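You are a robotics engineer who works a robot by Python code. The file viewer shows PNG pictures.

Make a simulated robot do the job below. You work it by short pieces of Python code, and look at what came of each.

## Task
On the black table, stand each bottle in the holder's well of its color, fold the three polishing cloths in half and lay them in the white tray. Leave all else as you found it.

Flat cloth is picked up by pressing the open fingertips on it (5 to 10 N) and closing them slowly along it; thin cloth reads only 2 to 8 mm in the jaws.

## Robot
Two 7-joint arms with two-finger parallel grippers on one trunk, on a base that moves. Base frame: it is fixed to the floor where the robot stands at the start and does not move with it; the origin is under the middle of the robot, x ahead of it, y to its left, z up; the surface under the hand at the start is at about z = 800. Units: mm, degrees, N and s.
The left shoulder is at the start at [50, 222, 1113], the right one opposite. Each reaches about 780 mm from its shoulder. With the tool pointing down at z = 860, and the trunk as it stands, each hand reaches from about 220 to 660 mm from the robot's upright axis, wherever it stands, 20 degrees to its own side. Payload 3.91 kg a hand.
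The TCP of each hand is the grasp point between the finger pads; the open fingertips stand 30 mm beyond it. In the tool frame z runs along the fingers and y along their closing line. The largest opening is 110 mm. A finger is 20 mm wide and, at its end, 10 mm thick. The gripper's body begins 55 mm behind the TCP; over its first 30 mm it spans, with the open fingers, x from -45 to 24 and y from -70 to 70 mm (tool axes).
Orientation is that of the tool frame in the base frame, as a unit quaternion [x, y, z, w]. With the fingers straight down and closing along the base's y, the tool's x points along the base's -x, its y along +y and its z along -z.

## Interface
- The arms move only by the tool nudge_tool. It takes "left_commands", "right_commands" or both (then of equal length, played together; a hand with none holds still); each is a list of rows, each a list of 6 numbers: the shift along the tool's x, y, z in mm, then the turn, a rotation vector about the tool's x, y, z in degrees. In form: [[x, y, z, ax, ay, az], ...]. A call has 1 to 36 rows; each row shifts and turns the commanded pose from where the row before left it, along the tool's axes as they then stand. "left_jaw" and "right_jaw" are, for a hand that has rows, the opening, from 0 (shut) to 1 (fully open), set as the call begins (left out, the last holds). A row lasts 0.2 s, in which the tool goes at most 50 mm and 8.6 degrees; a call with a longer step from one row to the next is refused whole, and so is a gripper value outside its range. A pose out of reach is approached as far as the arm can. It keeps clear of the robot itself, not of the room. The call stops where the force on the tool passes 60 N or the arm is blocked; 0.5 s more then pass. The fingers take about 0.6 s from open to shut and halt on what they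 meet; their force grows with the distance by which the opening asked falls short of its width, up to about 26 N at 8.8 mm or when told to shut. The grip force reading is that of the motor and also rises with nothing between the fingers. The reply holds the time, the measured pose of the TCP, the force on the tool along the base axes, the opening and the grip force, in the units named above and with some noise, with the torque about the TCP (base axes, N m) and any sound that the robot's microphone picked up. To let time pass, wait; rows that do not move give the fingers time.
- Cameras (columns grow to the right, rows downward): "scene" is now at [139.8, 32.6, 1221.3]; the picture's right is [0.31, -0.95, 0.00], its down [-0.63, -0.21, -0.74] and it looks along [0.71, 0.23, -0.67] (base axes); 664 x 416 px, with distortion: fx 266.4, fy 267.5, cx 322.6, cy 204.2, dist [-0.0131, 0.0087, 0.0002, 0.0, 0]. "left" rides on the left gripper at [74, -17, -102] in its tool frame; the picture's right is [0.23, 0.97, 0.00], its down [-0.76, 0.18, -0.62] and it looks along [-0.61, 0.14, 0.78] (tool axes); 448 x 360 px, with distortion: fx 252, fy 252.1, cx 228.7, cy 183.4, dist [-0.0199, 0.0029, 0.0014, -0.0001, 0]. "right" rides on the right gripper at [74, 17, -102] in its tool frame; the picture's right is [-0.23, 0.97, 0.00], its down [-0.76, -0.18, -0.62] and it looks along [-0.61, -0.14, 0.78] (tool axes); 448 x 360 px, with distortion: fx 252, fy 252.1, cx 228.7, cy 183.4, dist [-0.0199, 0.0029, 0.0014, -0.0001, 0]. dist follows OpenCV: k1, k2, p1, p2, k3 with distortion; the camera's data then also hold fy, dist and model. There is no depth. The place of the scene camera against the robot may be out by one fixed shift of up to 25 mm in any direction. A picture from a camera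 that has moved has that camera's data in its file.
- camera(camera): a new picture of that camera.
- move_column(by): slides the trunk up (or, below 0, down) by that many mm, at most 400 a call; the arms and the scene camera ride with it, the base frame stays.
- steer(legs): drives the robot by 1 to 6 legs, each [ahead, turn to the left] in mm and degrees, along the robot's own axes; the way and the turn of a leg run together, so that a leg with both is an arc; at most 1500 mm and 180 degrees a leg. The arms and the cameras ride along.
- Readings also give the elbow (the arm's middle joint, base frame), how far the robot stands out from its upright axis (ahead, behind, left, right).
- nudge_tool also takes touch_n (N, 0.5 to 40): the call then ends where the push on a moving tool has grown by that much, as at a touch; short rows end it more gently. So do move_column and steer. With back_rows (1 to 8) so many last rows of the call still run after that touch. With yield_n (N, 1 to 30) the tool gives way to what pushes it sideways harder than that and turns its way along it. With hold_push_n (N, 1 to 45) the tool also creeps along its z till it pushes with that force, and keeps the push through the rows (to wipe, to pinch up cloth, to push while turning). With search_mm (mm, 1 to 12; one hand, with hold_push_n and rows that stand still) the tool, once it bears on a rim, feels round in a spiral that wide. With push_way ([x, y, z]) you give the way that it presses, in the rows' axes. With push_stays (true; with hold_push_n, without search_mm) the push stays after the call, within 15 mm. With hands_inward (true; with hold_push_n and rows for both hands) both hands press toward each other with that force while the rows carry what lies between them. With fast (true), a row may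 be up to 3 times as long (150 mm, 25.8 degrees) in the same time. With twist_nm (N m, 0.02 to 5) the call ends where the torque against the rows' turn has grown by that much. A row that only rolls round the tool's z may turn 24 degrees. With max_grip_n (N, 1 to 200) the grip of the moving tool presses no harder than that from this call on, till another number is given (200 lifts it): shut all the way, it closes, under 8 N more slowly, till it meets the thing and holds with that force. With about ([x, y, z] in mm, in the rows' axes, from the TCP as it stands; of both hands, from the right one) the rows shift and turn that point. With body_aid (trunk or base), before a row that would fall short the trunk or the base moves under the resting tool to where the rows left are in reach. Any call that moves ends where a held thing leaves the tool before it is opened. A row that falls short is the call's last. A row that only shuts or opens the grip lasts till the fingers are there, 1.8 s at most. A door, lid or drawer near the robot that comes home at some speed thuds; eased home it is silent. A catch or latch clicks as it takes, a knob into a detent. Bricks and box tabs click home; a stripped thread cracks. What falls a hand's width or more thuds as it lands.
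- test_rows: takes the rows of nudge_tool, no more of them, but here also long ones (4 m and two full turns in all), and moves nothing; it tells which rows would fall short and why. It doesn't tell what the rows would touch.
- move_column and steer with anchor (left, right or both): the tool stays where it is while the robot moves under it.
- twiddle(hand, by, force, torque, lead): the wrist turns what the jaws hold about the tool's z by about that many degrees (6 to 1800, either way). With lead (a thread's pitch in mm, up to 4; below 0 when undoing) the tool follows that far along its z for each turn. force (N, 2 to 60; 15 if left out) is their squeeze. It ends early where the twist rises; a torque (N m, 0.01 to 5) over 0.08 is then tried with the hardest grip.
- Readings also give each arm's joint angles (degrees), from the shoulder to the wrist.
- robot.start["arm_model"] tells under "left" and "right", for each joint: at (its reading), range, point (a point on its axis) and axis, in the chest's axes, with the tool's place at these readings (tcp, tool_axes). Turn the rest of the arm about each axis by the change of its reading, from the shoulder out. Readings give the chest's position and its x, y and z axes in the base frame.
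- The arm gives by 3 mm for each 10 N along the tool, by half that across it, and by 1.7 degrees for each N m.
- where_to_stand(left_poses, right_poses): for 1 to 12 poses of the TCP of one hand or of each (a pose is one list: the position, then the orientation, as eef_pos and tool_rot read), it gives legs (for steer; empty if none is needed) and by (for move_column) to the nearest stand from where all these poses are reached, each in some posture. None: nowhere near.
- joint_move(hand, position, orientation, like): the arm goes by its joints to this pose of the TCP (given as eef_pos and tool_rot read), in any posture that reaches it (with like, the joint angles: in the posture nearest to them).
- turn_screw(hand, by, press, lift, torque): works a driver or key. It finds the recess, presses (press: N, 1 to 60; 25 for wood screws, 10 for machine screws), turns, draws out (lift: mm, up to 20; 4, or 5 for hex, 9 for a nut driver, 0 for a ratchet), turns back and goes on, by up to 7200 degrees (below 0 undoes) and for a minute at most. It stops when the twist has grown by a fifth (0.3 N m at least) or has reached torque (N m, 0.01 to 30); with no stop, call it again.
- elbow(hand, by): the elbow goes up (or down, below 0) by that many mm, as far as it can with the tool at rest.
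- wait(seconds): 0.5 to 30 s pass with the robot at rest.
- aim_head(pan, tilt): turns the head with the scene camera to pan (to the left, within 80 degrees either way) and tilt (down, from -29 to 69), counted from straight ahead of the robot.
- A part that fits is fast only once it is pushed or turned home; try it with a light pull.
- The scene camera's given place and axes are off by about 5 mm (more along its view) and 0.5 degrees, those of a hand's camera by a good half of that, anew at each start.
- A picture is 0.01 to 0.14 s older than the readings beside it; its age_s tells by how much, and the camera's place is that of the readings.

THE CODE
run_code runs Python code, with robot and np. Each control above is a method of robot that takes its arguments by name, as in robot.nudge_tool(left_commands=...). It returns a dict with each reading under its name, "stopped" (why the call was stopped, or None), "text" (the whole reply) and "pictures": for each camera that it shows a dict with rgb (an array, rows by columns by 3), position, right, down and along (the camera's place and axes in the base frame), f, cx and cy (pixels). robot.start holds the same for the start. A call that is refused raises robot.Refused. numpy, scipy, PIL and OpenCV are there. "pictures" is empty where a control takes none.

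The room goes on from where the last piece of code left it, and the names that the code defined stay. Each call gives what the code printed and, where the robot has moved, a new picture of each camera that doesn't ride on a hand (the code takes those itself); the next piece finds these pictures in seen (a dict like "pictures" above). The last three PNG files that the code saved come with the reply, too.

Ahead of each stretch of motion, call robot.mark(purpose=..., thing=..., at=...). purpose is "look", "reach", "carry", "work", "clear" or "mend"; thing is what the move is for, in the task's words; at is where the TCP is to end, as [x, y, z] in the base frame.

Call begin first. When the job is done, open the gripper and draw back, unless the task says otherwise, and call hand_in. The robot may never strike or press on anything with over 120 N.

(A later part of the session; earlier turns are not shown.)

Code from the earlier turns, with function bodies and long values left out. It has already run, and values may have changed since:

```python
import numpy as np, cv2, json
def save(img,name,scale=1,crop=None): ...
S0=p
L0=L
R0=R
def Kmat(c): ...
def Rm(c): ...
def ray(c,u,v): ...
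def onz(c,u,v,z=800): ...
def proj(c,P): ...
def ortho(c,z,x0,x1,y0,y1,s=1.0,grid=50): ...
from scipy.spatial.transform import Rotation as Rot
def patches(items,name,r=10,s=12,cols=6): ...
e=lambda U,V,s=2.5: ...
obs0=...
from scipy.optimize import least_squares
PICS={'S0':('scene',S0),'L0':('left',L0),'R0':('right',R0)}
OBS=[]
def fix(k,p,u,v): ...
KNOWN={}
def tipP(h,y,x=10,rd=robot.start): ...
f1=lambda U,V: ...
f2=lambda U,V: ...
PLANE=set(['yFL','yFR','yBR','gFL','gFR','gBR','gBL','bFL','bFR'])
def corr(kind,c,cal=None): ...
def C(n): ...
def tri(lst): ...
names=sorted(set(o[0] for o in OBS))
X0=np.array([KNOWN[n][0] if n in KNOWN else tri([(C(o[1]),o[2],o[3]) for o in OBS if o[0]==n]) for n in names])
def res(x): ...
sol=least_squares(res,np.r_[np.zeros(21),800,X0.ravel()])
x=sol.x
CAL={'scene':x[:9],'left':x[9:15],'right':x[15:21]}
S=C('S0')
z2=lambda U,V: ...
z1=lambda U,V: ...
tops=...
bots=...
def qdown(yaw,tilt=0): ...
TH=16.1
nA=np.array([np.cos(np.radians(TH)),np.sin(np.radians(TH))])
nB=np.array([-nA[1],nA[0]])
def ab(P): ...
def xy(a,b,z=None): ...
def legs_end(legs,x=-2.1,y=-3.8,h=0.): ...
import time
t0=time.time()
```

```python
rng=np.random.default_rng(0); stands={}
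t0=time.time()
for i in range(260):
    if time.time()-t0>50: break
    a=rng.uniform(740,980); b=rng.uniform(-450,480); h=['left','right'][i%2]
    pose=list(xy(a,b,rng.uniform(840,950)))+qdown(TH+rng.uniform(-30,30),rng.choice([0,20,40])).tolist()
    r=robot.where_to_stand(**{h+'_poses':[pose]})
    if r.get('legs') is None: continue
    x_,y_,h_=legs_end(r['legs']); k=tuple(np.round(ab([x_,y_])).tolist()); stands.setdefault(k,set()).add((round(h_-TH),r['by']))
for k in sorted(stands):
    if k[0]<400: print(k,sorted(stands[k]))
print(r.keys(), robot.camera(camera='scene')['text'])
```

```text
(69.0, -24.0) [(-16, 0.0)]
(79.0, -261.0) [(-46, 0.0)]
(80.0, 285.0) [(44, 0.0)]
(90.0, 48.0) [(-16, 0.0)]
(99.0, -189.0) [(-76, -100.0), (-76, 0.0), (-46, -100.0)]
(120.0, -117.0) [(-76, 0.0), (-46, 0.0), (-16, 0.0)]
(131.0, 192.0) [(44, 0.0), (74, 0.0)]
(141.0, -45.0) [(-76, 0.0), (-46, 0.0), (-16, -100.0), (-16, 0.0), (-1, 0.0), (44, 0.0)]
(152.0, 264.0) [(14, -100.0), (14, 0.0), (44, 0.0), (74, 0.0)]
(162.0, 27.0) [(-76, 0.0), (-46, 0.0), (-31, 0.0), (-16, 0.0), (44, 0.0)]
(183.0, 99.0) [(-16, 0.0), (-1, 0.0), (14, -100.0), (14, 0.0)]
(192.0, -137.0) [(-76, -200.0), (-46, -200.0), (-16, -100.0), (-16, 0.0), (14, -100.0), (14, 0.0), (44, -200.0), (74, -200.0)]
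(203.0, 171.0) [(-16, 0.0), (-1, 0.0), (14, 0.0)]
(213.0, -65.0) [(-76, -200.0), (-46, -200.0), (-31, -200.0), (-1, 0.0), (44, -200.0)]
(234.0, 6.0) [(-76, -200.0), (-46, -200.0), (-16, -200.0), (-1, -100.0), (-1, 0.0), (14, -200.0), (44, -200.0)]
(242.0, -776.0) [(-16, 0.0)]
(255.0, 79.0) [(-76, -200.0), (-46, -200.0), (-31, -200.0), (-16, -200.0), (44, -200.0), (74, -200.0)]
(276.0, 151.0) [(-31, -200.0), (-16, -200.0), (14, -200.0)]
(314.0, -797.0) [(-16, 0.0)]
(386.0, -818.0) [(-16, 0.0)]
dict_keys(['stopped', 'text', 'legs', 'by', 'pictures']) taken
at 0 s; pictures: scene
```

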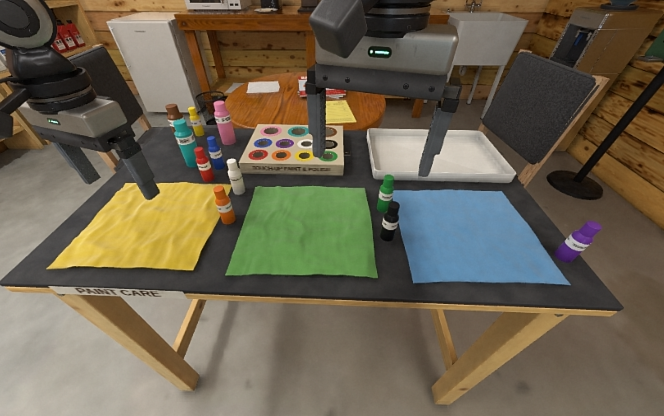

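```python
AM=robot.start['arm_model']
def rodr(w,t):
    K=np.array([[0,-w[2],w[1]],[w[2],0,-w[0]],[-w[1],w[0],0]]); return np.eye(3)+np.sin(t)*K+(1-np.cos(t))*K@K
def fk(h,q,full=False):
    m=AM[h]; R=np.eye(3); t=np.zeros(3); pts=[];axs=[]
    for i in range(7):
        w=np.array(m['axis'][i]); w=w/np.linalg.norm(w); p=np.array(m['point'][i])
        pts.append(R@p+t); axs.append(R@w)
        Ri=rodr(w,np.radians(q[i]-m['at'][i])); t=R@(p-Ri@p)+t; R=R@Ri
    P=R@np.array(m['tcp'])+t; Ro=R@np.array(m['tool_axes']).T
    return (P,Ro,np.array(pts),np.array(axs)) if full else (P,Ro)
for h in AM:
    P,Ro,pts,axs=fk(h,AM[h]['at'],True); print(h,np.linalg.norm(pts[3]-pts[1]),np.linalg.norm(pts[5]-pts[3]),np.linalg.norm(P-pts[5]))
    for e4 in(2,15,30,45,60,90,120,144):
        q=list(AM[h]['at']);q[3]=e4; pts=fk(h,q,True)[2]; print(e4,round(np.linalg.norm(pts[5]-pts[1])),end='; ')
    print(fk(h,[0,0,0,0,0,0,0]))
z1w={'pink':(370,167),'teal':(588,171),'brown':(815,175),'blue':(305,263),'purple':(479,266),'white':(652,269),'black':(828,273),'red':(266,357),'orange':(451,361),'yellow':(636,365),'green':(823,368)}
for k,q in z1w.items(): print(k,ab(onz(S,*z1(*q),835)))
for k,q in tops.items(): print(k,ab(onz(S,*q,921 if k in('pink','teal','brown') else 886)))
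save(ortho(S,835,600,920,140,490,4,0),'o.png')
```

```text
left 298.2607751616025 288.6535120174359 190.00010526312875
2 586; 15 586; 30 576; 45 556; 60 527; 90 442; 120 328; 144 219; (array([  50.1,  222.1, -775.5]), array([[-1.,  0.,  0.],
       [ 0.,  1., -0.],
       [-0., -0., -1.]]))
right 298.30053637229685 288.71290237881647 190.0
2 586; 15 586; 30 576; 45 556; 60 527; 90 442; 120 327; 144 219; (array([  50. , -222.3, -775.7]), array([[-1., -0., -0.],
       [-0.,  1.,  0.],
       [ 0.,  0., -1.]]))
pink [878.6 177.3 835. ]
teal [878.6  94.2 835. ]
brown [878.8   8.3 835. ]
blue [805.4 186.8 835. ]
purple [805.7 124.8 835. ]
white [806.   63.6 835. ]
black [805.8   1.5 835. ]
red [742.9 186.8 835. ]
orange [742.9 124.9 835. ]
yellow [742.9  63.3 835. ]
green [743.6   1.6 835. ]
brown [843.3 438.3 921. ]
yellow [911.9 420.6 886. ]
pink [868.9 312.1 921. ]
teal [747.5 371.2 921. ]
blue [732.9 296.1 886. ]
red [678.  305.9 886. ]
white [631.1 213.7 886. ]
orange [534.  210.1 886. ]
black [ 499.8 -125.   886. ]
green [ 583.8 -128.4  886. ]
purple [ 463.8 -454.5  886. ]
at 0 s; pictures: o.png
```

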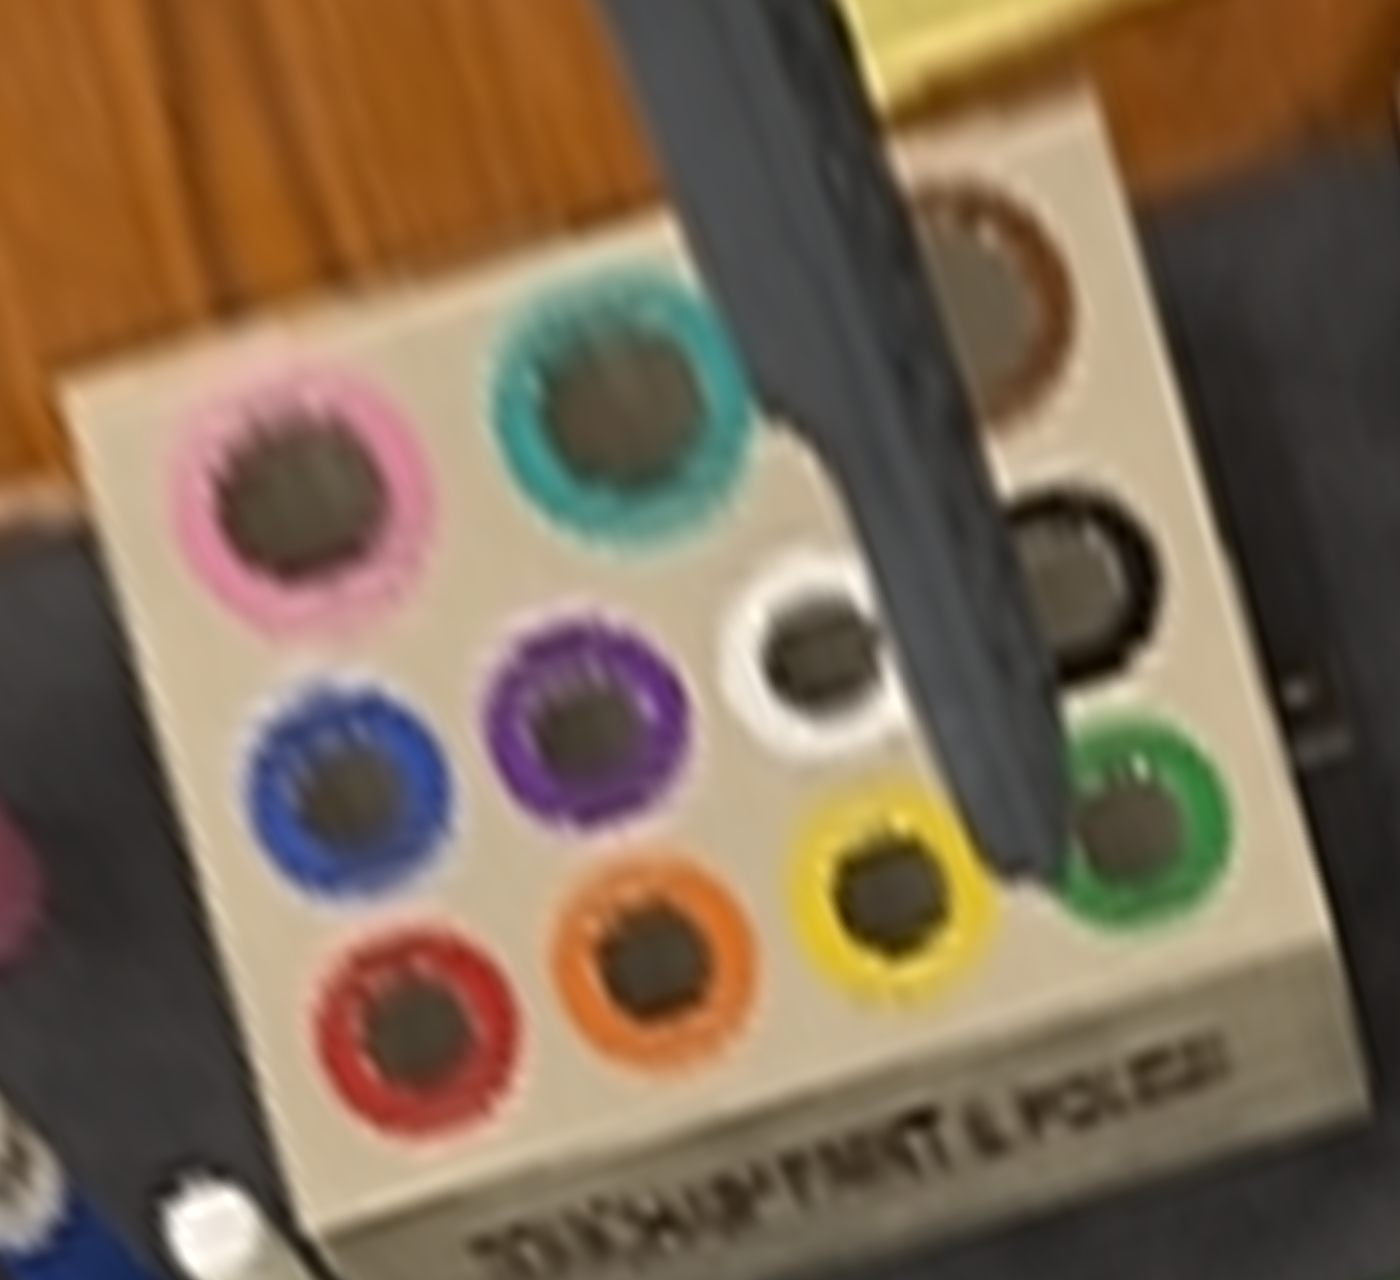

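```python
robot.mark(purpose="look",thing="black table",at=[399.1,58.9,1072.1])
RD=robot.aim_head(pan=8,tilt=58); print(RD['text'])
def snap(cam,name):
    c=robot.camera(camera=cam)['pictures'][cam]; c['heading']=heading(); PICS[name]=(cam,c); return C(name)
def heading(): a=RD['chest axes'][0]; return float(np.degrees(np.arctan2(a[1],a[0])))
c=snap('scene','S1'); print({k:v for k,v in c.items() if k!='rgb'})
save(c['rgb'],'s.png',2.5)
```

```text
time_s: 1.2
left_eef_pos: [340.6, 422.4, 987.5]
left_tool_rot: [0.001, 1.0, 0.0, -0.001]
left_force: [0.0, -0.1, 0.0]
left_wrist_torque: [0.01, -0.01, -0.01]
left_gripper_width: 110.2
left_finger_force: 0.0
left_joint angles: [-1.0, 95.7, 9.6, 112.5, 98.6, -95.8, 23.3]
left_elbow: [70.0, 518.0, 1146.0]
right_eef_pos: [399.1, 58.9, 1072.1]
right_tool_rot: [0.0, 1.0, 0.0, 0.0]
right_force: [0.0, 0.0, 0.0]
right_wrist_torque: [-0.01, -0.01, 0.0]
right_gripper_width: 110.2
right_finger_force: 0.0
right_joint angles: [110.4, 3.0, -86.7, 80.7, 109.6, -97.4, 79.6]
right_elbow: [329.0, -218.0, 1219.0]
trunk travel left (down, up): [-355.0, 127.0]
robot x, y, heading: [-2.1, -3.8, 0.0]
stands out: [440.0, 290.0, 580.0, 290.0]
chest position: [0.0, 0.0, 1113.3]
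chest axes: [[1.0, 0.0, 0.0], [0.0, 1.0, 0.0], [0.0, 0.0, 1.0]]
head pan, tilt: [7.9, 58.1]
{'position': array([ 117.5,    6.7, 1184.7]), 'right': array([ 0.1, -1. , -0. ]), 'down': array([-0.8, -0.1, -0.5]), 'along': array([ 0.5,  0.1, -0.9]), 'f': 266.4, 'cx': 322.6, 'cy': 204.2, 'fy': 267.5, 'dist': array([-0.,  0.,  0.,  0.,  0.]), 'model': 'radial', 'age_s': 0.087, 'heading': 0.0}
at 1 s; pictures: scene, s.png
```

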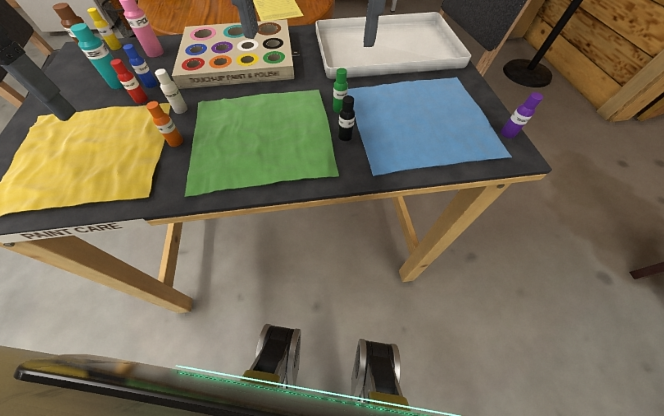

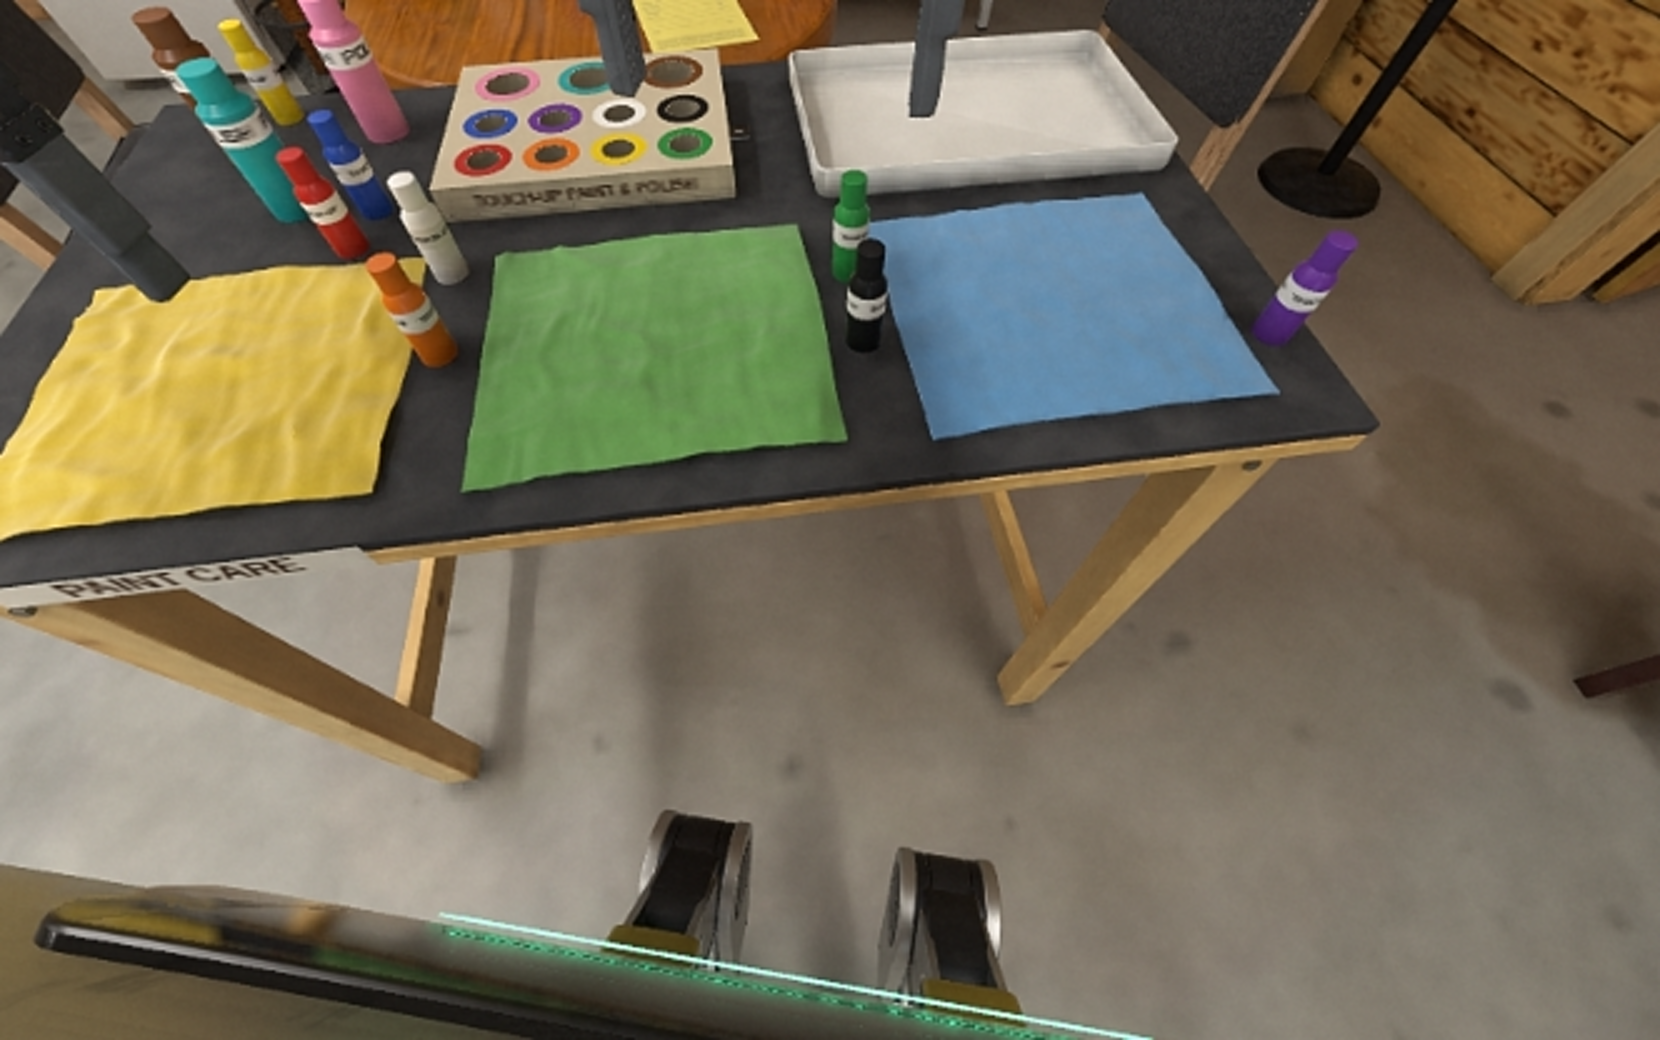

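```python
for x in(600,620,640,660,700,750,800):
    r=robot.test_rows(left_commands=[[-(x-340.6),222-422.4,987.5-860,0,0,0]]); print(x,r['text'].replace('\n',' | '))
for d in(500,520,540,560,580,600,620,650):
    r=robot.where_to_stand(left_poses=[[50.+d,222,860]+qdown(0).tolist()],right_poses=[[50.+d,-222,860]+qdown(0).tolist()]); print(d,r['text'].replace('\n',' | '))
c=C('S1')
print('feet',ab(onz(c,*e(1003,700),0)),ab(onz(c,*e(1035,703),0)),ab(onz(c,*e(478,780),0)),ab(onz(c,*e(440,783),0)))
for z in(0,200,400,600):print(z,onz(c,*e(705,815),z),onz(c,*e(950,853),z))
for z in(900,1000,1100):print(z,onz(c,*e(445,915),z),onz(c,*e(1150,1038),z))
```

```text
600 left hand would fall short: row 1 (row 1: joint 1, 2 at its end (1 is at the shoulder); short by 90.0 mm and 0.0 degrees; another posture of the arm reaches the last pose; with body_aid the robot looks for a place from which the rows are in reach)
620 left hand would fall short: row 1 (row 1: joint 1, 2 at its end (1 is at the shoulder); short by 107.0 mm and 0.0 degrees; another posture of the arm reaches the last pose; with body_aid the robot looks for a place from which the rows are in reach)
640 left hand would fall short: row 1 (row 1: joint 1, 2 at its end (1 is at the shoulder); short by 124.0 mm and 0.0 degrees; no clear posture reaches the last pose from here; it does with the base 100.0 mm ahead and 0.0 to the left; it does with the tool turned by [0.0, -15.0, 0.0] degrees about the base axes; with body_aid the robot looks for a place from which the rows are in reach)
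660 left hand would fall short: row 1 (row 1: joint 1, 2 at its end (1 is at the shoulder); short by 141.0 mm and 0.0 degrees; no clear posture reaches the last pose from here; it does with the base 100.0 mm ahead and 0.0 to the left; it does with the tool turned by [0.0, -30.0, 0.0] degrees about the base axes; with body_aid the robot looks for a place from which the rows are in reach)
700 left hand would fall short: row 1 (row 1: joint 1, 2 at its end (1 is at the shoulder); short by 176.0 mm and 0.0 degrees; no clear posture reaches the last pose from here; it does with the base 200.0 mm ahead and 0.0 to the left; with body_aid the robot looks for a place from which the rows are in reach)
750 left hand would fall short: row 1 (row 1: joint 1, 2 at its end (1 is at the shoulder); short by 222.0 mm and 0.0 degrees; no clear posture reaches the last pose from here; it does with the base 200.0 mm ahead and 0.0 to the left; with body_aid the robot looks for a place from which the rows are in reach)
800 left hand would fall short: row 1 (row 1: joint 1, 2 at its end (1 is at the shoulder); short by 268.0 mm and 0.0 degrees; no clear posture reaches the last pose from here; it does with the base 300.0 mm ahead and 0.0 to the left; with body_aid the robot looks for a place from which the rows are in reach)
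500 legs: [[75.0, 0.0]] | by: 0.0
520 legs: [[75.0, 0.0]] | by: 0.0
540 legs: [[75.0, 0.0]] | by: 0.0
560 legs: [[150.0, 0.0]] | by: 0.0
580 legs: [[150.0, 0.0]] | by: 0.0
600 legs: [[150.0, 0.0]] | by: 0.0
620 legs: [[0.0, -18.4], [237.2, 0.0], [0.0, 18.4]] | by: 0.0
650 legs: [[0.0, -18.4], [237.2, 0.0], [0.0, 18.4]] | by: 0.0
feet [ 401.4 -416.     0. ] [ 388.4 -470.9    0. ] [391.9 496.3   0. ] [395.7 559.1   0. ]
0 [241.6 195.6   0. ] [ 243.1 -202.9    0. ]
200 [220.7 163.7 200. ] [ 221.9 -167.5  200. ]
400 [199.7 131.8 400. ] [ 200.7 -132.1  400. ]
600 [178.7  99.9 600. ] [179.5 -96.7 600. ]
900 [100.6 139.2 900. ] [ 101.2 -112.5  900. ]
1000 [ 106.5   92.7 1000. ] [ 106.9  -70.6 1000. ]
1100 [ 112.5   46.1 1100. ] [ 112.6  -28.7 1100. ]
at 1 s; pictures: scene
```

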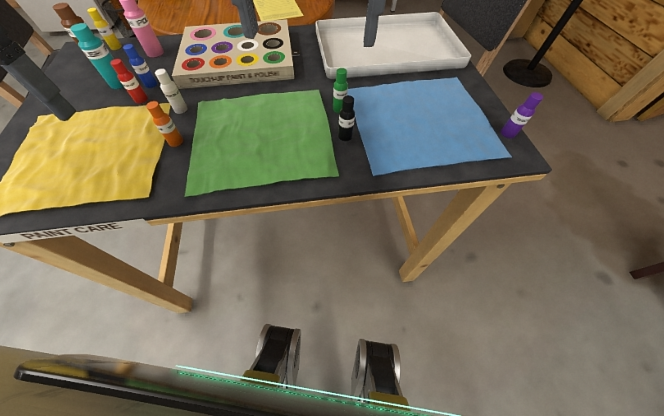

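```python
for z in(1150,1000,923,750,620,500):
  out=[]
  for d in range(380,680,20):
    r=robot.where_to_stand(left_poses=[[50.+d,222,z]+qdown(0).tolist()],right_poses=[[50.+d,-222,z]+qdown(0).tolist()])
    if r.get('legs') is None: out.append((d,None)); continue
    x_,y_,h_=legs_end(r['legs'],0,0); out.append((d,round(x_),round(y_),round(h_),round(r['by'])))
  print(z,out)
```

```text
1150 [(380, 0, 0, 0, 0), (400, 0, 0, 0, 0), (420, 0, 0, 0, 100), (440, 0, 0, 0, 100), (460, 75, 0, 0, 0), (480, 75, 0, 0, 0), (500, 75, 0, 0, 100), (520, 75, 0, 0, 100), (540, 150, 0, 0, 0), (560, 150, 0, 0, 0), (580, 150, 0, 0, 100), (600, 150, 0, 0, 100), (620, 225, -75, 0, 0), (640, 225, -75, 0, 100), (660, 225, -75, 0, 100)]
1000 [(380, 0, 0, 0, 0), (400, 0, 0, 0, 0), (420, 0, 0, 0, 0), (440, 0, 0, 0, 0), (460, 0, 0, 0, 0), (480, 75, 0, 0, 0), (500, 75, 0, 0, 0), (520, 75, 0, 0, 0), (540, 75, 0, 0, 0), (560, 150, 0, 0, 0), (580, 150, 0, 0, 0), (600, 150, 0, 0, 0), (620, 150, 0, 0, 100), (640, 225, -75, 0, 0), (660, 225, -75, 0, 0)]
923 [(380, 0, 0, 0, 0), (400, 0, 0, 0, 0), (420, 0, 0, 0, 0), (440, 0, 0, 0, 0), (460, 0, 0, 0, 0), (480, 75, 0, 0, 0), (500, 75, 0, 0, 0), (520, 75, 0, 0, 0), (540, 75, 0, 0, 0), (560, 150, 0, 0, 0), (580, 150, 0, 0, 0), (600, 150, 0, 0, 0), (620, 150, 0, 0, 0), (640, 225, -75, 0, 0), (660, 225, -75, 0, 0)]
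750 [(380, 0, 0, 0, 0), (400, 0, 0, 0, 0), (420, 0, 0, 0, 0), (440, 0, 0, 0, -100), (460, 0, 0, 0, -100), (480, 75, 0, 0, 0), (500, 75, 0, 0, 0), (520, 75, 0, 0, -100), (540, 75, 0, 0, -100), (560, 150, 0, 0, 0), (580, 150, 0, 0, 0), (600, 150, 0, 0, -100), (620, 225, -75, 0, 0), (640, 225, -75, 0, 0), (660, 225, -75, 0, -100)]
620 [(380, 0, 0, 0, -100), (400, 0, 0, 0, -100), (420, 0, 0, 0, -100), (440, 0, 0, 0, -200), (460, 75, 0, 0, -100), (480, 75, 0, 0, -100), (500, 150, 0, 0, 0), (520, 75, 0, 0, -200), (540, 150, 0, 0, -100), (560, 150, 0, 0, -100), (580, 150, 0, 0, -200), (600, 150, 0, 0, -200), (620, 225, -75, 0, -100), (640, 225, -75, 0, -100), (660, 225, 0, 0, -200)]
500 [(380, 0, 0, 0, -200), (400, 0, 0, 0, -200), (420, 0, 0, 0, -300), (440, 0, 0, 0, -300), (460, 75, 0, 0, -200), (480, 75, 0, 0, -200), (500, 75, 0, 0, -300), (520, 75, 0, 0, -300), (540, 150, 0, 0, -200), (560, 150, 0, 0, -200), (580, 150, 0, 0, -300), (600, 150, 0, 0, -300), (620, 225, 0, 0, -200), (640, 225, 0, 0, -200), (660, 225, -75, 0, -300)]
at 1 s; pictures: scene
```

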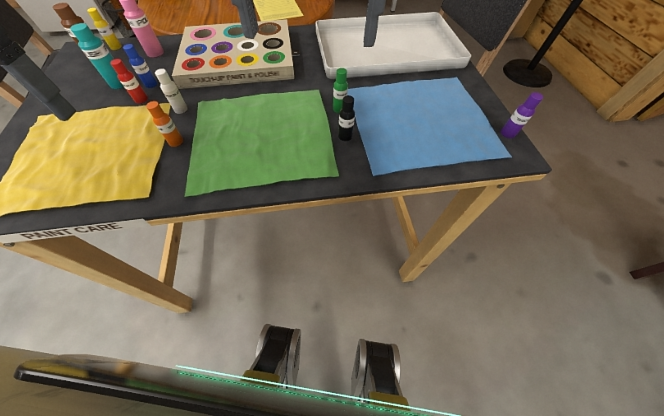

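```python
np.set_printoptions(precision=2,suppress=True,linewidth=150)
robot.mark(purpose="reach",thing="bottles on the black table",at=[600,200,1072])
RD=robot.steer(legs=[[238,16.1]]); print(RD['text'])
c=snap('scene','S2'); print(ab(RD['chest position']),heading()-TH,ab(c['position']))
save(c['rgb'],'s.png',2.5)
```

```text
time_s: 3.2
left_eef_pos: [439.8, 533.7, 987.1]
left_tool_rot: [-0.14, 0.99, 0.0, -0.001]
left_force: [0.6, -0.3, -0.3]
left_wrist_torque: [0.09, 0.12, -0.09]
left_gripper_width: 110.2
left_finger_force: 0.0
left_joint angles: [-1.0, 95.7, 9.5, 112.5, 98.6, -95.8, 23.4]
left_elbow: [153.0, 550.0, 1146.0]
right_eef_pos: [597.2, 201.4, 1071.9]
right_tool_rot: [-0.141, 0.99, 0.0, 0.0]
right_force: [1.9, 0.4, 0.0]
right_wrist_torque: [-0.06, 0.25, -0.19]
right_gripper_width: 110.2
right_finger_force: 0.0
right_joint angles: [110.4, 2.9, -86.6, 80.6, 109.6, -97.4, 79.6]
right_elbow: [607.0, -84.0, 1218.0]
trunk travel left (down, up): [-355.0, 127.0]
robot x, y, heading: [228.4, 32.1, 16.1]
stands out: [440.0, 290.0, 580.0, 290.0]
chest position: [230.5, 33.2, 1113.3]
chest axes: [[0.9603, 0.2788, -0.0003], [-0.2788, 0.9603, -0.0002], [0.0002, 0.0003, 1.0]]
head pan, tilt: [7.9, 58.1]
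[ 230.67  -32.02 1113.3 ] 0.08938376149434646 [ 348.23  -25.12 1184.67]
at 3 s; pictures: scene, s.png
```

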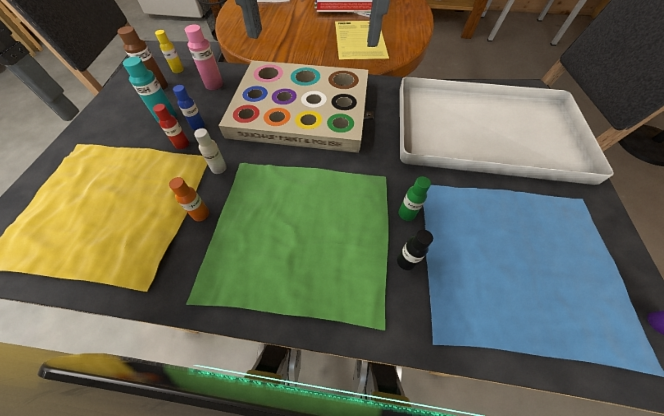

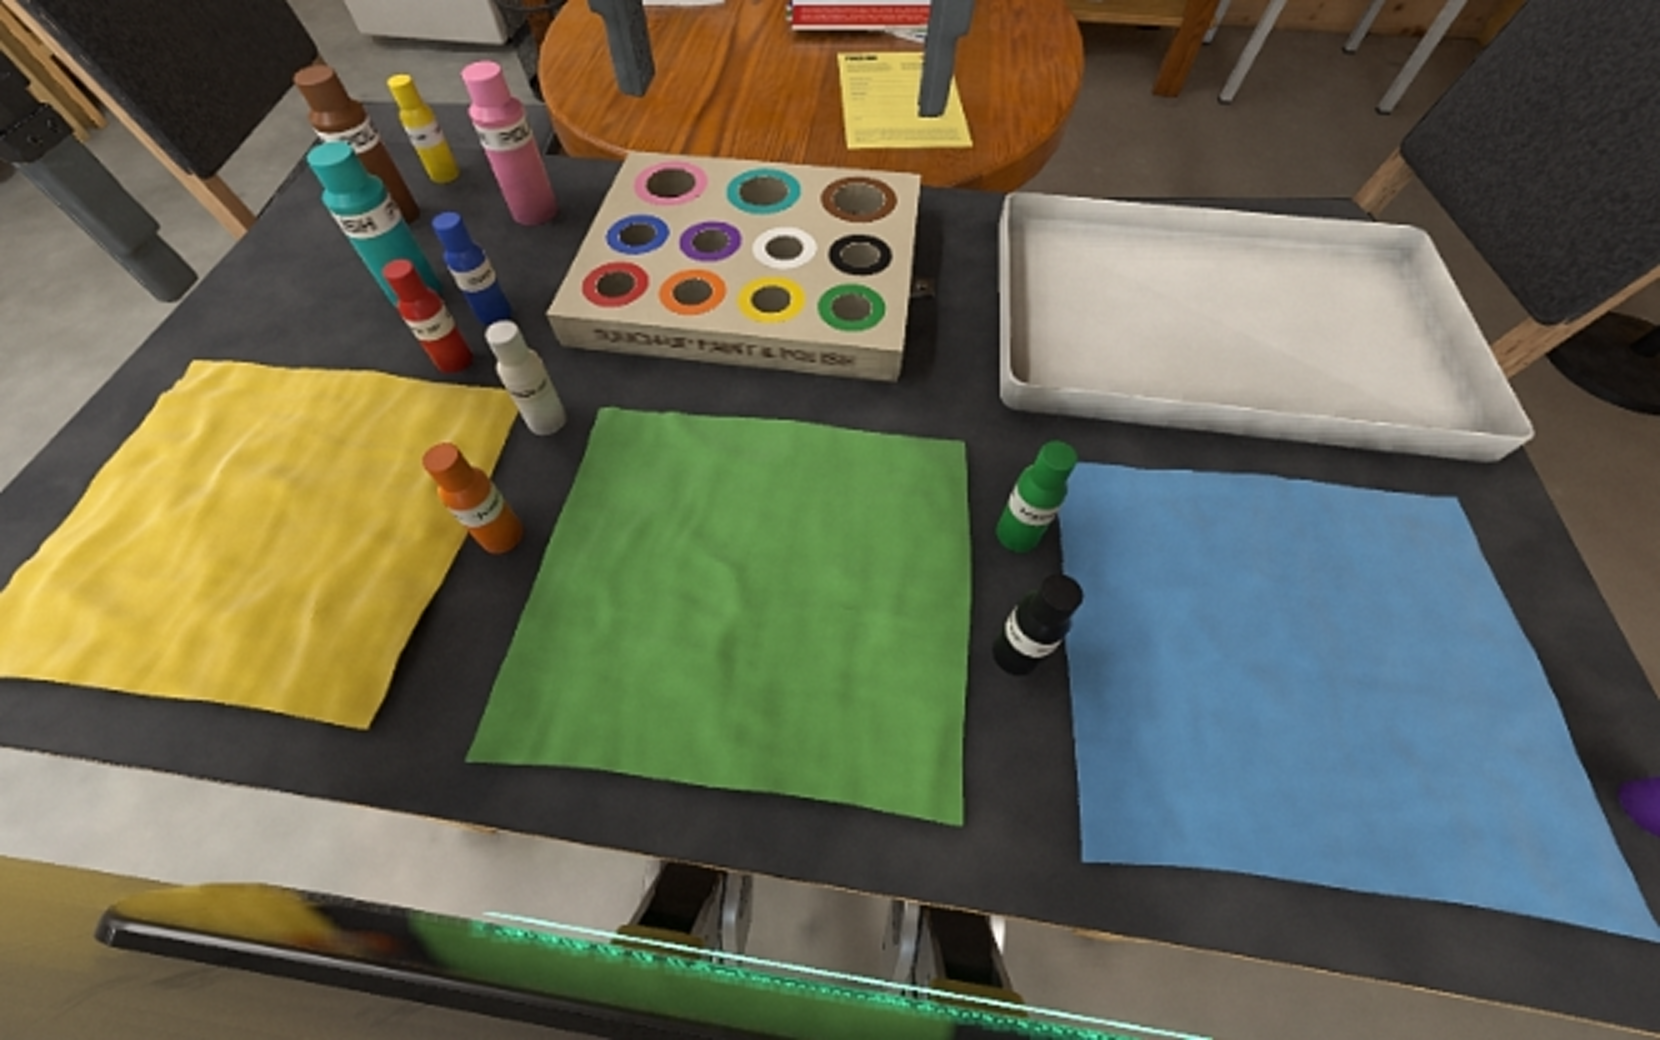

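```python
RD2=dict(RD)
l=snap('left','L2'); r=snap('right','R2'); s=snap('scene','S3')
save(l['rgb'],'l.png',2.5); save(r['rgb'],'r.png',2.5)
def stack(cam,name,n=4):
    ims=[]
    for i in range(n):
        c=robot.camera(camera=cam)['pictures'][cam]; ims.append(c['rgb'].astype(float))
    c['rgb']=np.clip(np.mean(ims,0)+.5,0,255).astype(np.uint8); c['heading']=heading(); PICS[name]=(cam,c); return C(name)
s=stack('scene','S2',6)
save(s['rgb'],'s.png',6,(105,15,385,185))
print(np.abs(PICS['S3'][1]['rgb'].astype(float)-s['rgb']).mean())
```

```text
0.7498515697405005
at 3 s; pictures: l.png, r.png, s.png
```

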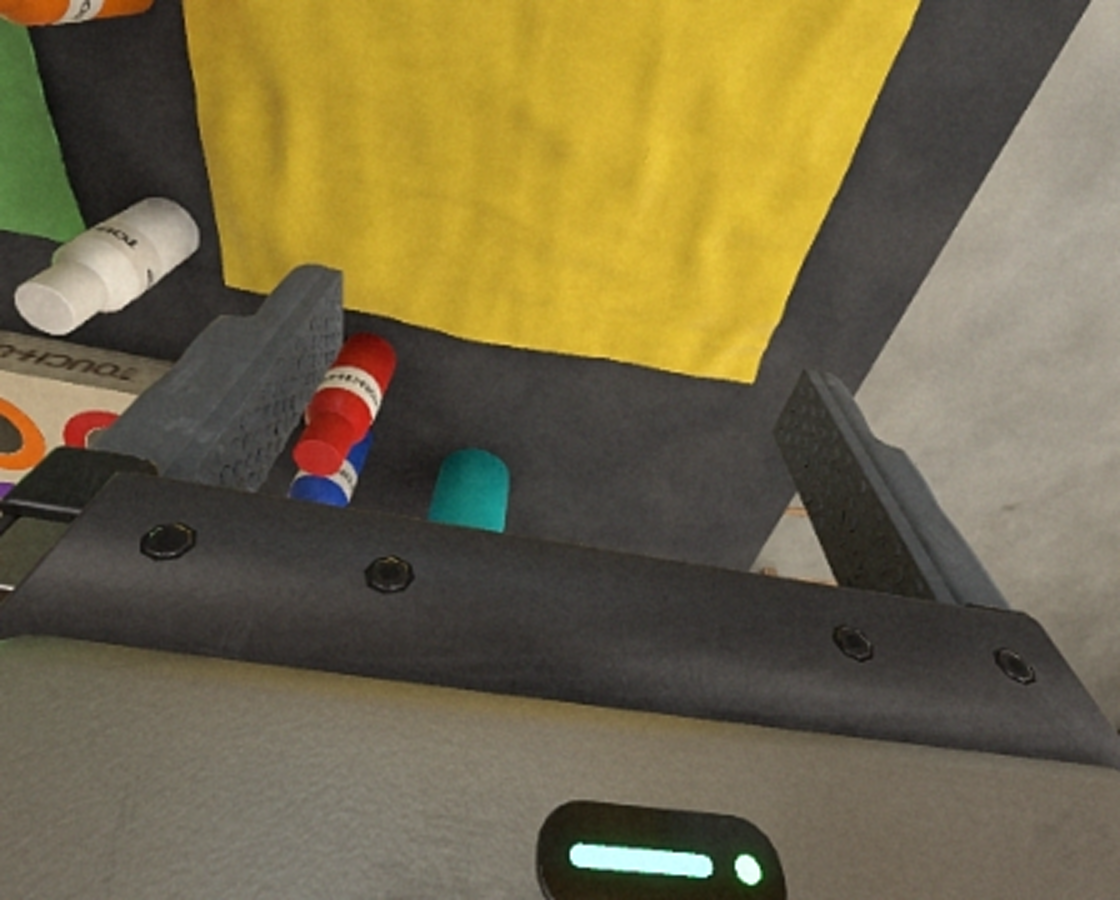

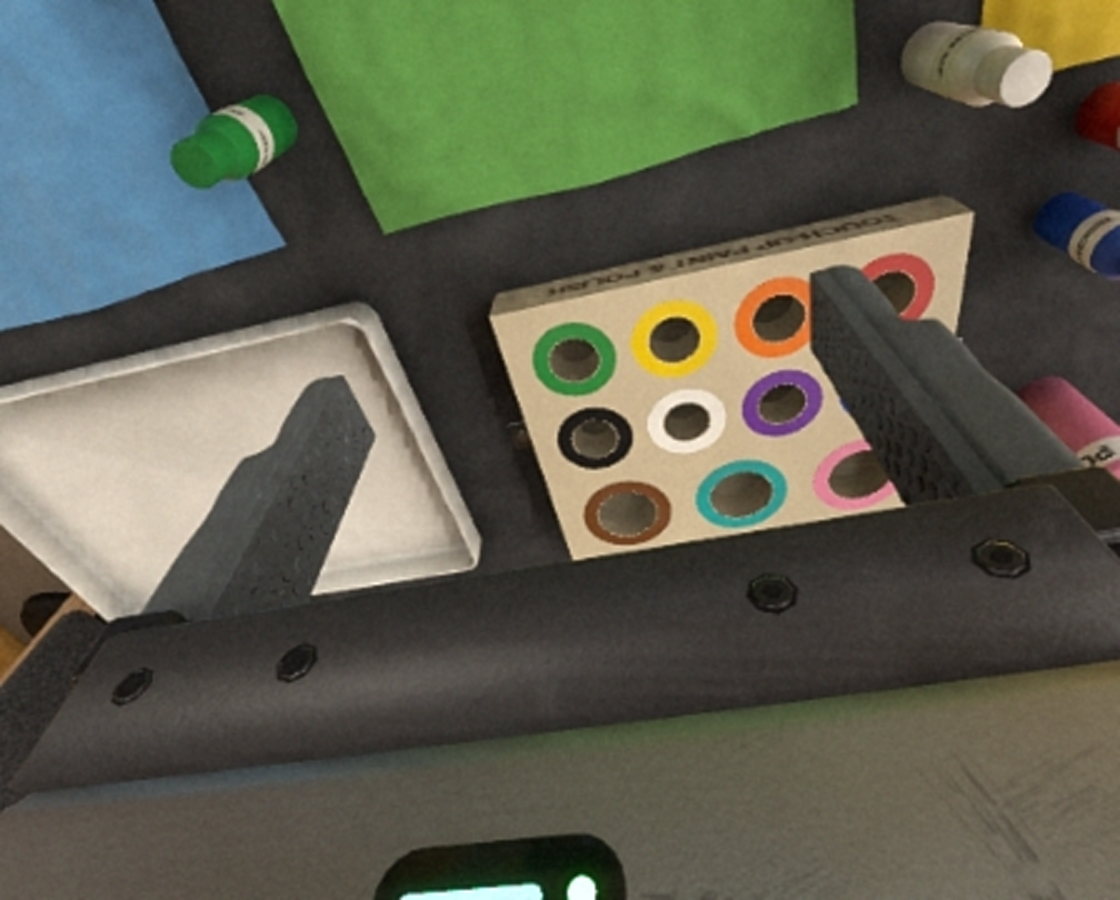

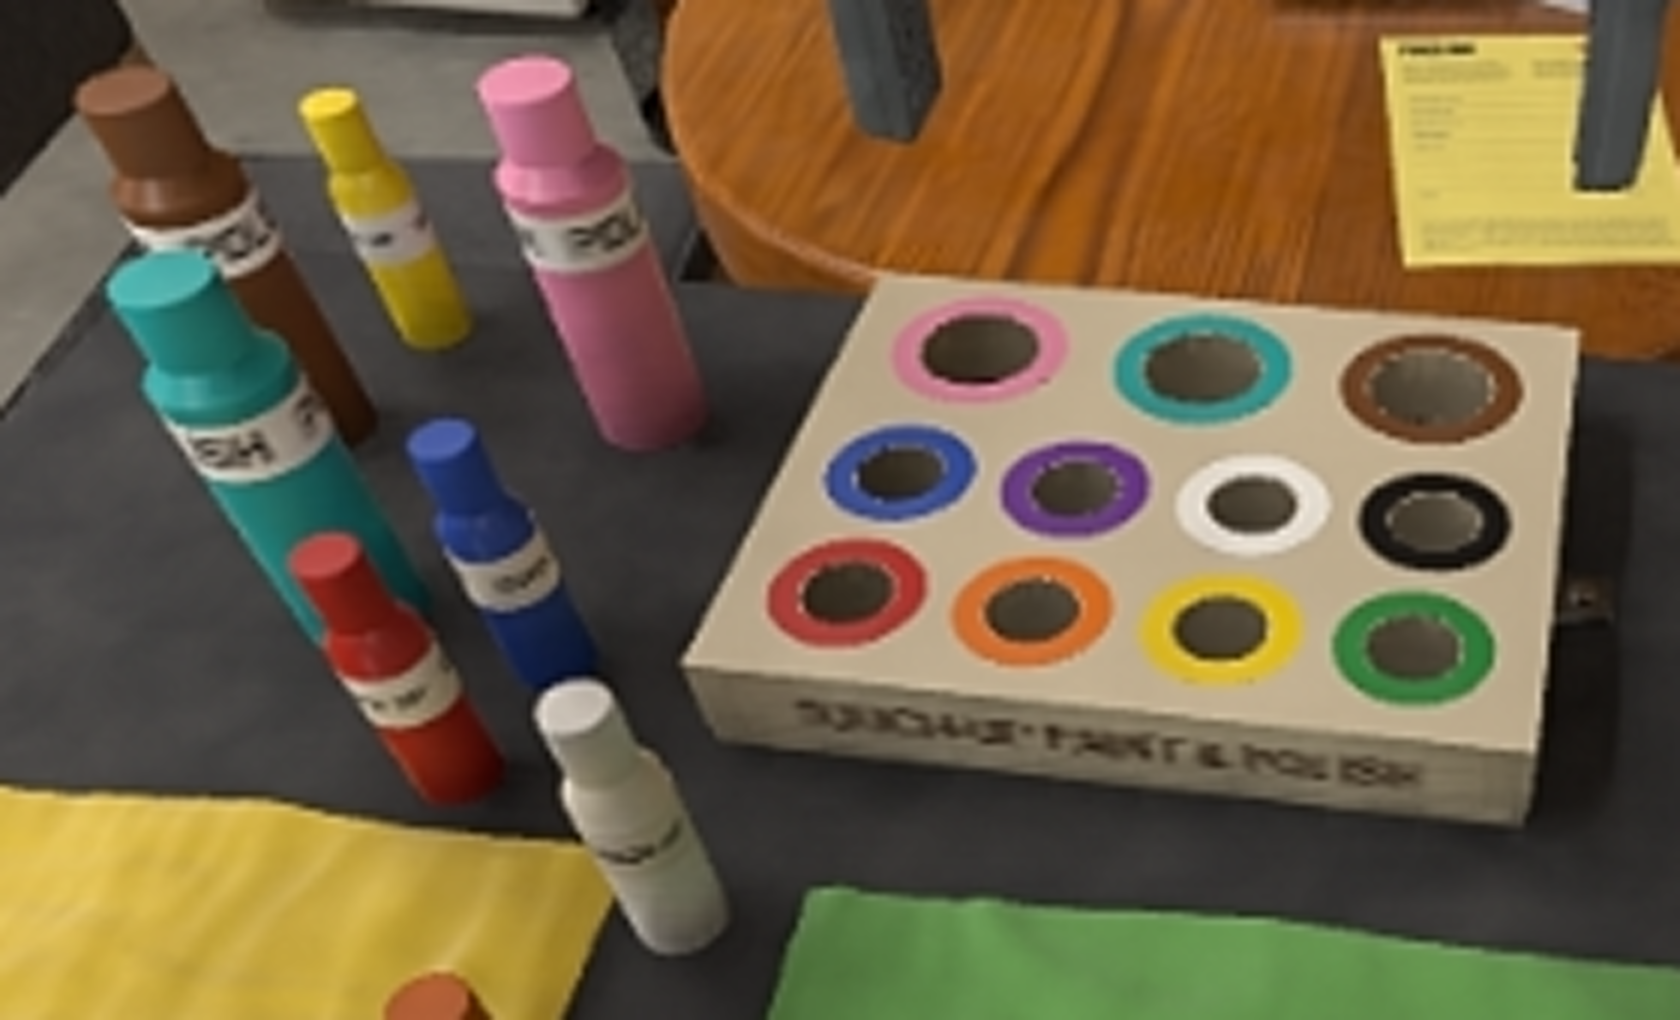

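```python
from scipy.ndimage import map_coordinates, gaussian_filter1d
def samp(c,uv):
    im=c['rgb'].astype(np.float32)
    return np.stack([map_coordinates(im[...,k],[uv[...,1],uv[...,0]],order=1,mode='nearest') for k in range(3)],-1)
def edge_search(c,uv,nrm,w=3.,thr=4.):
    t=np.arange(-w-1,w+1.01,.25); pts=uv[:,None,:]+t[None,:,None]*nrm[:,None,:]
    v=samp(c,pts); g=gaussian_filter1d(v,2.,axis=1,order=1,mode='nearest')*4; g=np.linalg.norm(g,axis=2)
    g[:,:4]=0; g[:,-4:]=0; i=g.argmax(1); ok=(i>4)&(i<len(t)-5); i=np.clip(i,1,len(t)-2); k=np.arange(len(i))
    a,b,d=g[k,i-1],g[k,i],g[k,i+1]; off=t[i]+.25*.5*(a-d)/np.minimum(a-2*b+d,-1e-6)
    H,W=c['rgb'].shape[:2]; ok&=(b>thr)&(uv[:,0]>3)&(uv[:,0]<W-4)&(uv[:,1]>3)&(uv[:,1]<H-4)
    return uv+off[:,None]*nrm,ok,b
def onzs(c,uv,z):
    pt=cv2.undistortPoints(np.array(uv,float).reshape(-1,1,2),Kmat(c),np.array(c['dist'],float))[:,0]
    d=np.c_[pt,np.ones(len(pt))]@Rm(c); p=np.array(c['position'],float); return p+d*((z-p[2])/d[:,2])[:,None]
def circ(c,P,r,ws=(4,2.5,1.5),fixr=False,thr=4.):
    P=np.array(P,float); th=np.linspace(0,2*np.pi,72,endpoint=False); U=np.c_[np.cos(th),np.sin(th),0*th]; r0=r
    for w in ws:
        uv=proj(c,P+r*U); tg=np.roll(uv,-1,0)-np.roll(uv,1,0); nr=np.c_[tg[:,1],-tg[:,0]]; nr/=np.linalg.norm(nr,axis=1)[:,None]+1e-9
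        E,ok,g=edge_search(c,uv,nr,w,thr)
        if ok.sum()<15: return None
        Q=onzs(c,E[ok],P[2])[:,:2]
        s=least_squares(lambda x:np.r_[np.linalg.norm(Q-x[:2],axis=1)-x[2],(x[2]-r0)*(30 if fixr else .3)],[P[0],P[1],r],loss='cauchy',f_scale=.5)
        P[:2]=s.x[:2]; r=s.x[2]
    return P,r,float((np.abs(s.fun[:-1])<.8).sum()/72)
WELL={k:onz(S,*z1(*q),835) for k,q in z1w.items()}
TALL=('pink','teal','brown')
TOP={k:onz(S,*q,921 if k in TALL else 886) for k,q in tops.items()}
for k,q in dict(pink=(670,184),teal=(763,191),brown=(858,199),blue=(638,234),purple=(710,241),white=(784,247),black=(860,254),red=(615,284),orange=(692,291),yellow=(771,299),green=(851,307)).items():
    print(k,ab(onz(C('S2'),*e(*q),835)),ab(WELL[k]))
for p in('S0','S1','S2','R2'):
    for k in WELL:
        o=circ(C(p),WELL[k],32.5 if k in TALL else 26)
        if o: print(p,k,ab(o[0]),round(o[1],2),round(o[2],2))
```

```text
pink [880.4  176.48 835.  ] [878.55 177.29 835.  ]
teal [881.82  92.83 835.  ] [878.57  94.2  835.  ]
brown [882.19   8.98 835.  ] [878.84   8.3  835.  ]
blue [808.4  185.13 835.  ] [805.37 186.79 835.  ]
purple [807.9  123.72 835.  ] [805.67 124.84 835.  ]
white [808.98  62.07 835.  ] [806.02  63.57 835.  ]
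black [809.11  -0.35 835.  ] [805.76   1.51 835.  ]
red [745.9  185.79 835.  ] [742.95 186.76 835.  ]
orange [746.53 124.1  835.  ] [742.9  124.85 835.  ]
yellow [746.31  61.82 835.  ] [742.9   63.35 835.  ]
green [746.29   0.02 835.  ] [743.59   1.56 835.  ]
S0 pink [891.97 174.68 835.  ] 33.32 0.28
S0 teal [878.47  94.23 835.  ] 32.54 0.54
S0 brown [879.07  10.41 835.  ] 32.55 0.51
S0 blue [804.82 187.01 835.  ] 25.51 0.88
S0 purple [805.14 125.09 835.  ] 25.51 0.92
S0 white [805.26  63.95 835.  ] 14.87 0.85
S0 black [805.07   1.87 835.  ] 25.51 0.62
S0 red [742.71 186.85 835.  ] 25.48 0.92
S0 orange [742.89 125.41 835.  ] 25.9 0.65
S0 yellow [743.9   59.24 835.  ] 18.72 0.4
S0 green [743.87   2.36 835.  ] 25.97 0.56
S1 pink [880.44 173.97 835.  ] 27.17 0.38
S1 teal [882.5   95.26 835.  ] 33.84 0.47
S1 brown [882.86  12.65 835.  ] 32.95 0.69
S1 blue [807.76 189.47 835.  ] 25.62 0.93
S1 purple [808.11 127.65 835.  ] 25.79 0.96
S1 white [808.73  59.92 835.  ] 20.28 0.4
S1 black [808.61   3.75 835.  ] 25.59 0.94
S1 red [745.77 189.38 835.  ] 25.68 0.99
S1 orange [745.93 127.61 835.  ] 26.01 0.89
S1 yellow [746.76  60.25 835.  ] 20.29 0.43
S1 green [746.54   3.73 835.  ] 25.78 0.9
S2 pink [877.44 180.35 835.  ] 27.09 0.4
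S2 teal [882.82  92.83 835.  ] 32.93 0.99
S2 brown [882.91   8.72 835.  ] 32.9 0.97
S2 blue [808.52 185.8  835.  ] 25.91 1.0
S2 purple [808.46 123.93 835.  ] 25.69 1.0
S2 white [807.22  67.76 835.  ] 20.63 0.49
S2 black [808.88  -0.18 835.  ] 25.67 1.0
S2 red [746.35 185.94 835.  ] 25.93 0.96
S2 orange [746.28 123.91 835.  ] 25.95 1.0
S2 yellow [740.45  60.65 835.  ] 20.83 0.36
S2 green [746.6    0.01 835.  ] 25.86 1.0
R2 pink [879.08 177.65 835.  ] 33.14 0.65
R2 teal [879.27  93.64 835.  ] 32.62 1.0
R2 brown [879.2    9.99 835.  ] 32.53 1.0
R2 blue [806.95 186.79 835.  ] 25.48 0.31
R2 purple [805.53 124.76 835.  ] 25.7 1.0
R2 white [805.67  62.9  835.  ] 25.83 1.0
R2 black [805.42   1.06 835.  ] 25.51 0.99
R2 red [743.55 186.89 835.  ] 25.38 0.65
R2 orange [743.75 124.74 835.  ] 25.8 0.75
R2 yellow [743.69  62.84 835.  ] 25.55 1.0
R2 green [743.65   1.16 835.  ] 25.67 1.0
at 3 s; pictures: none, as the robot has not moved
```

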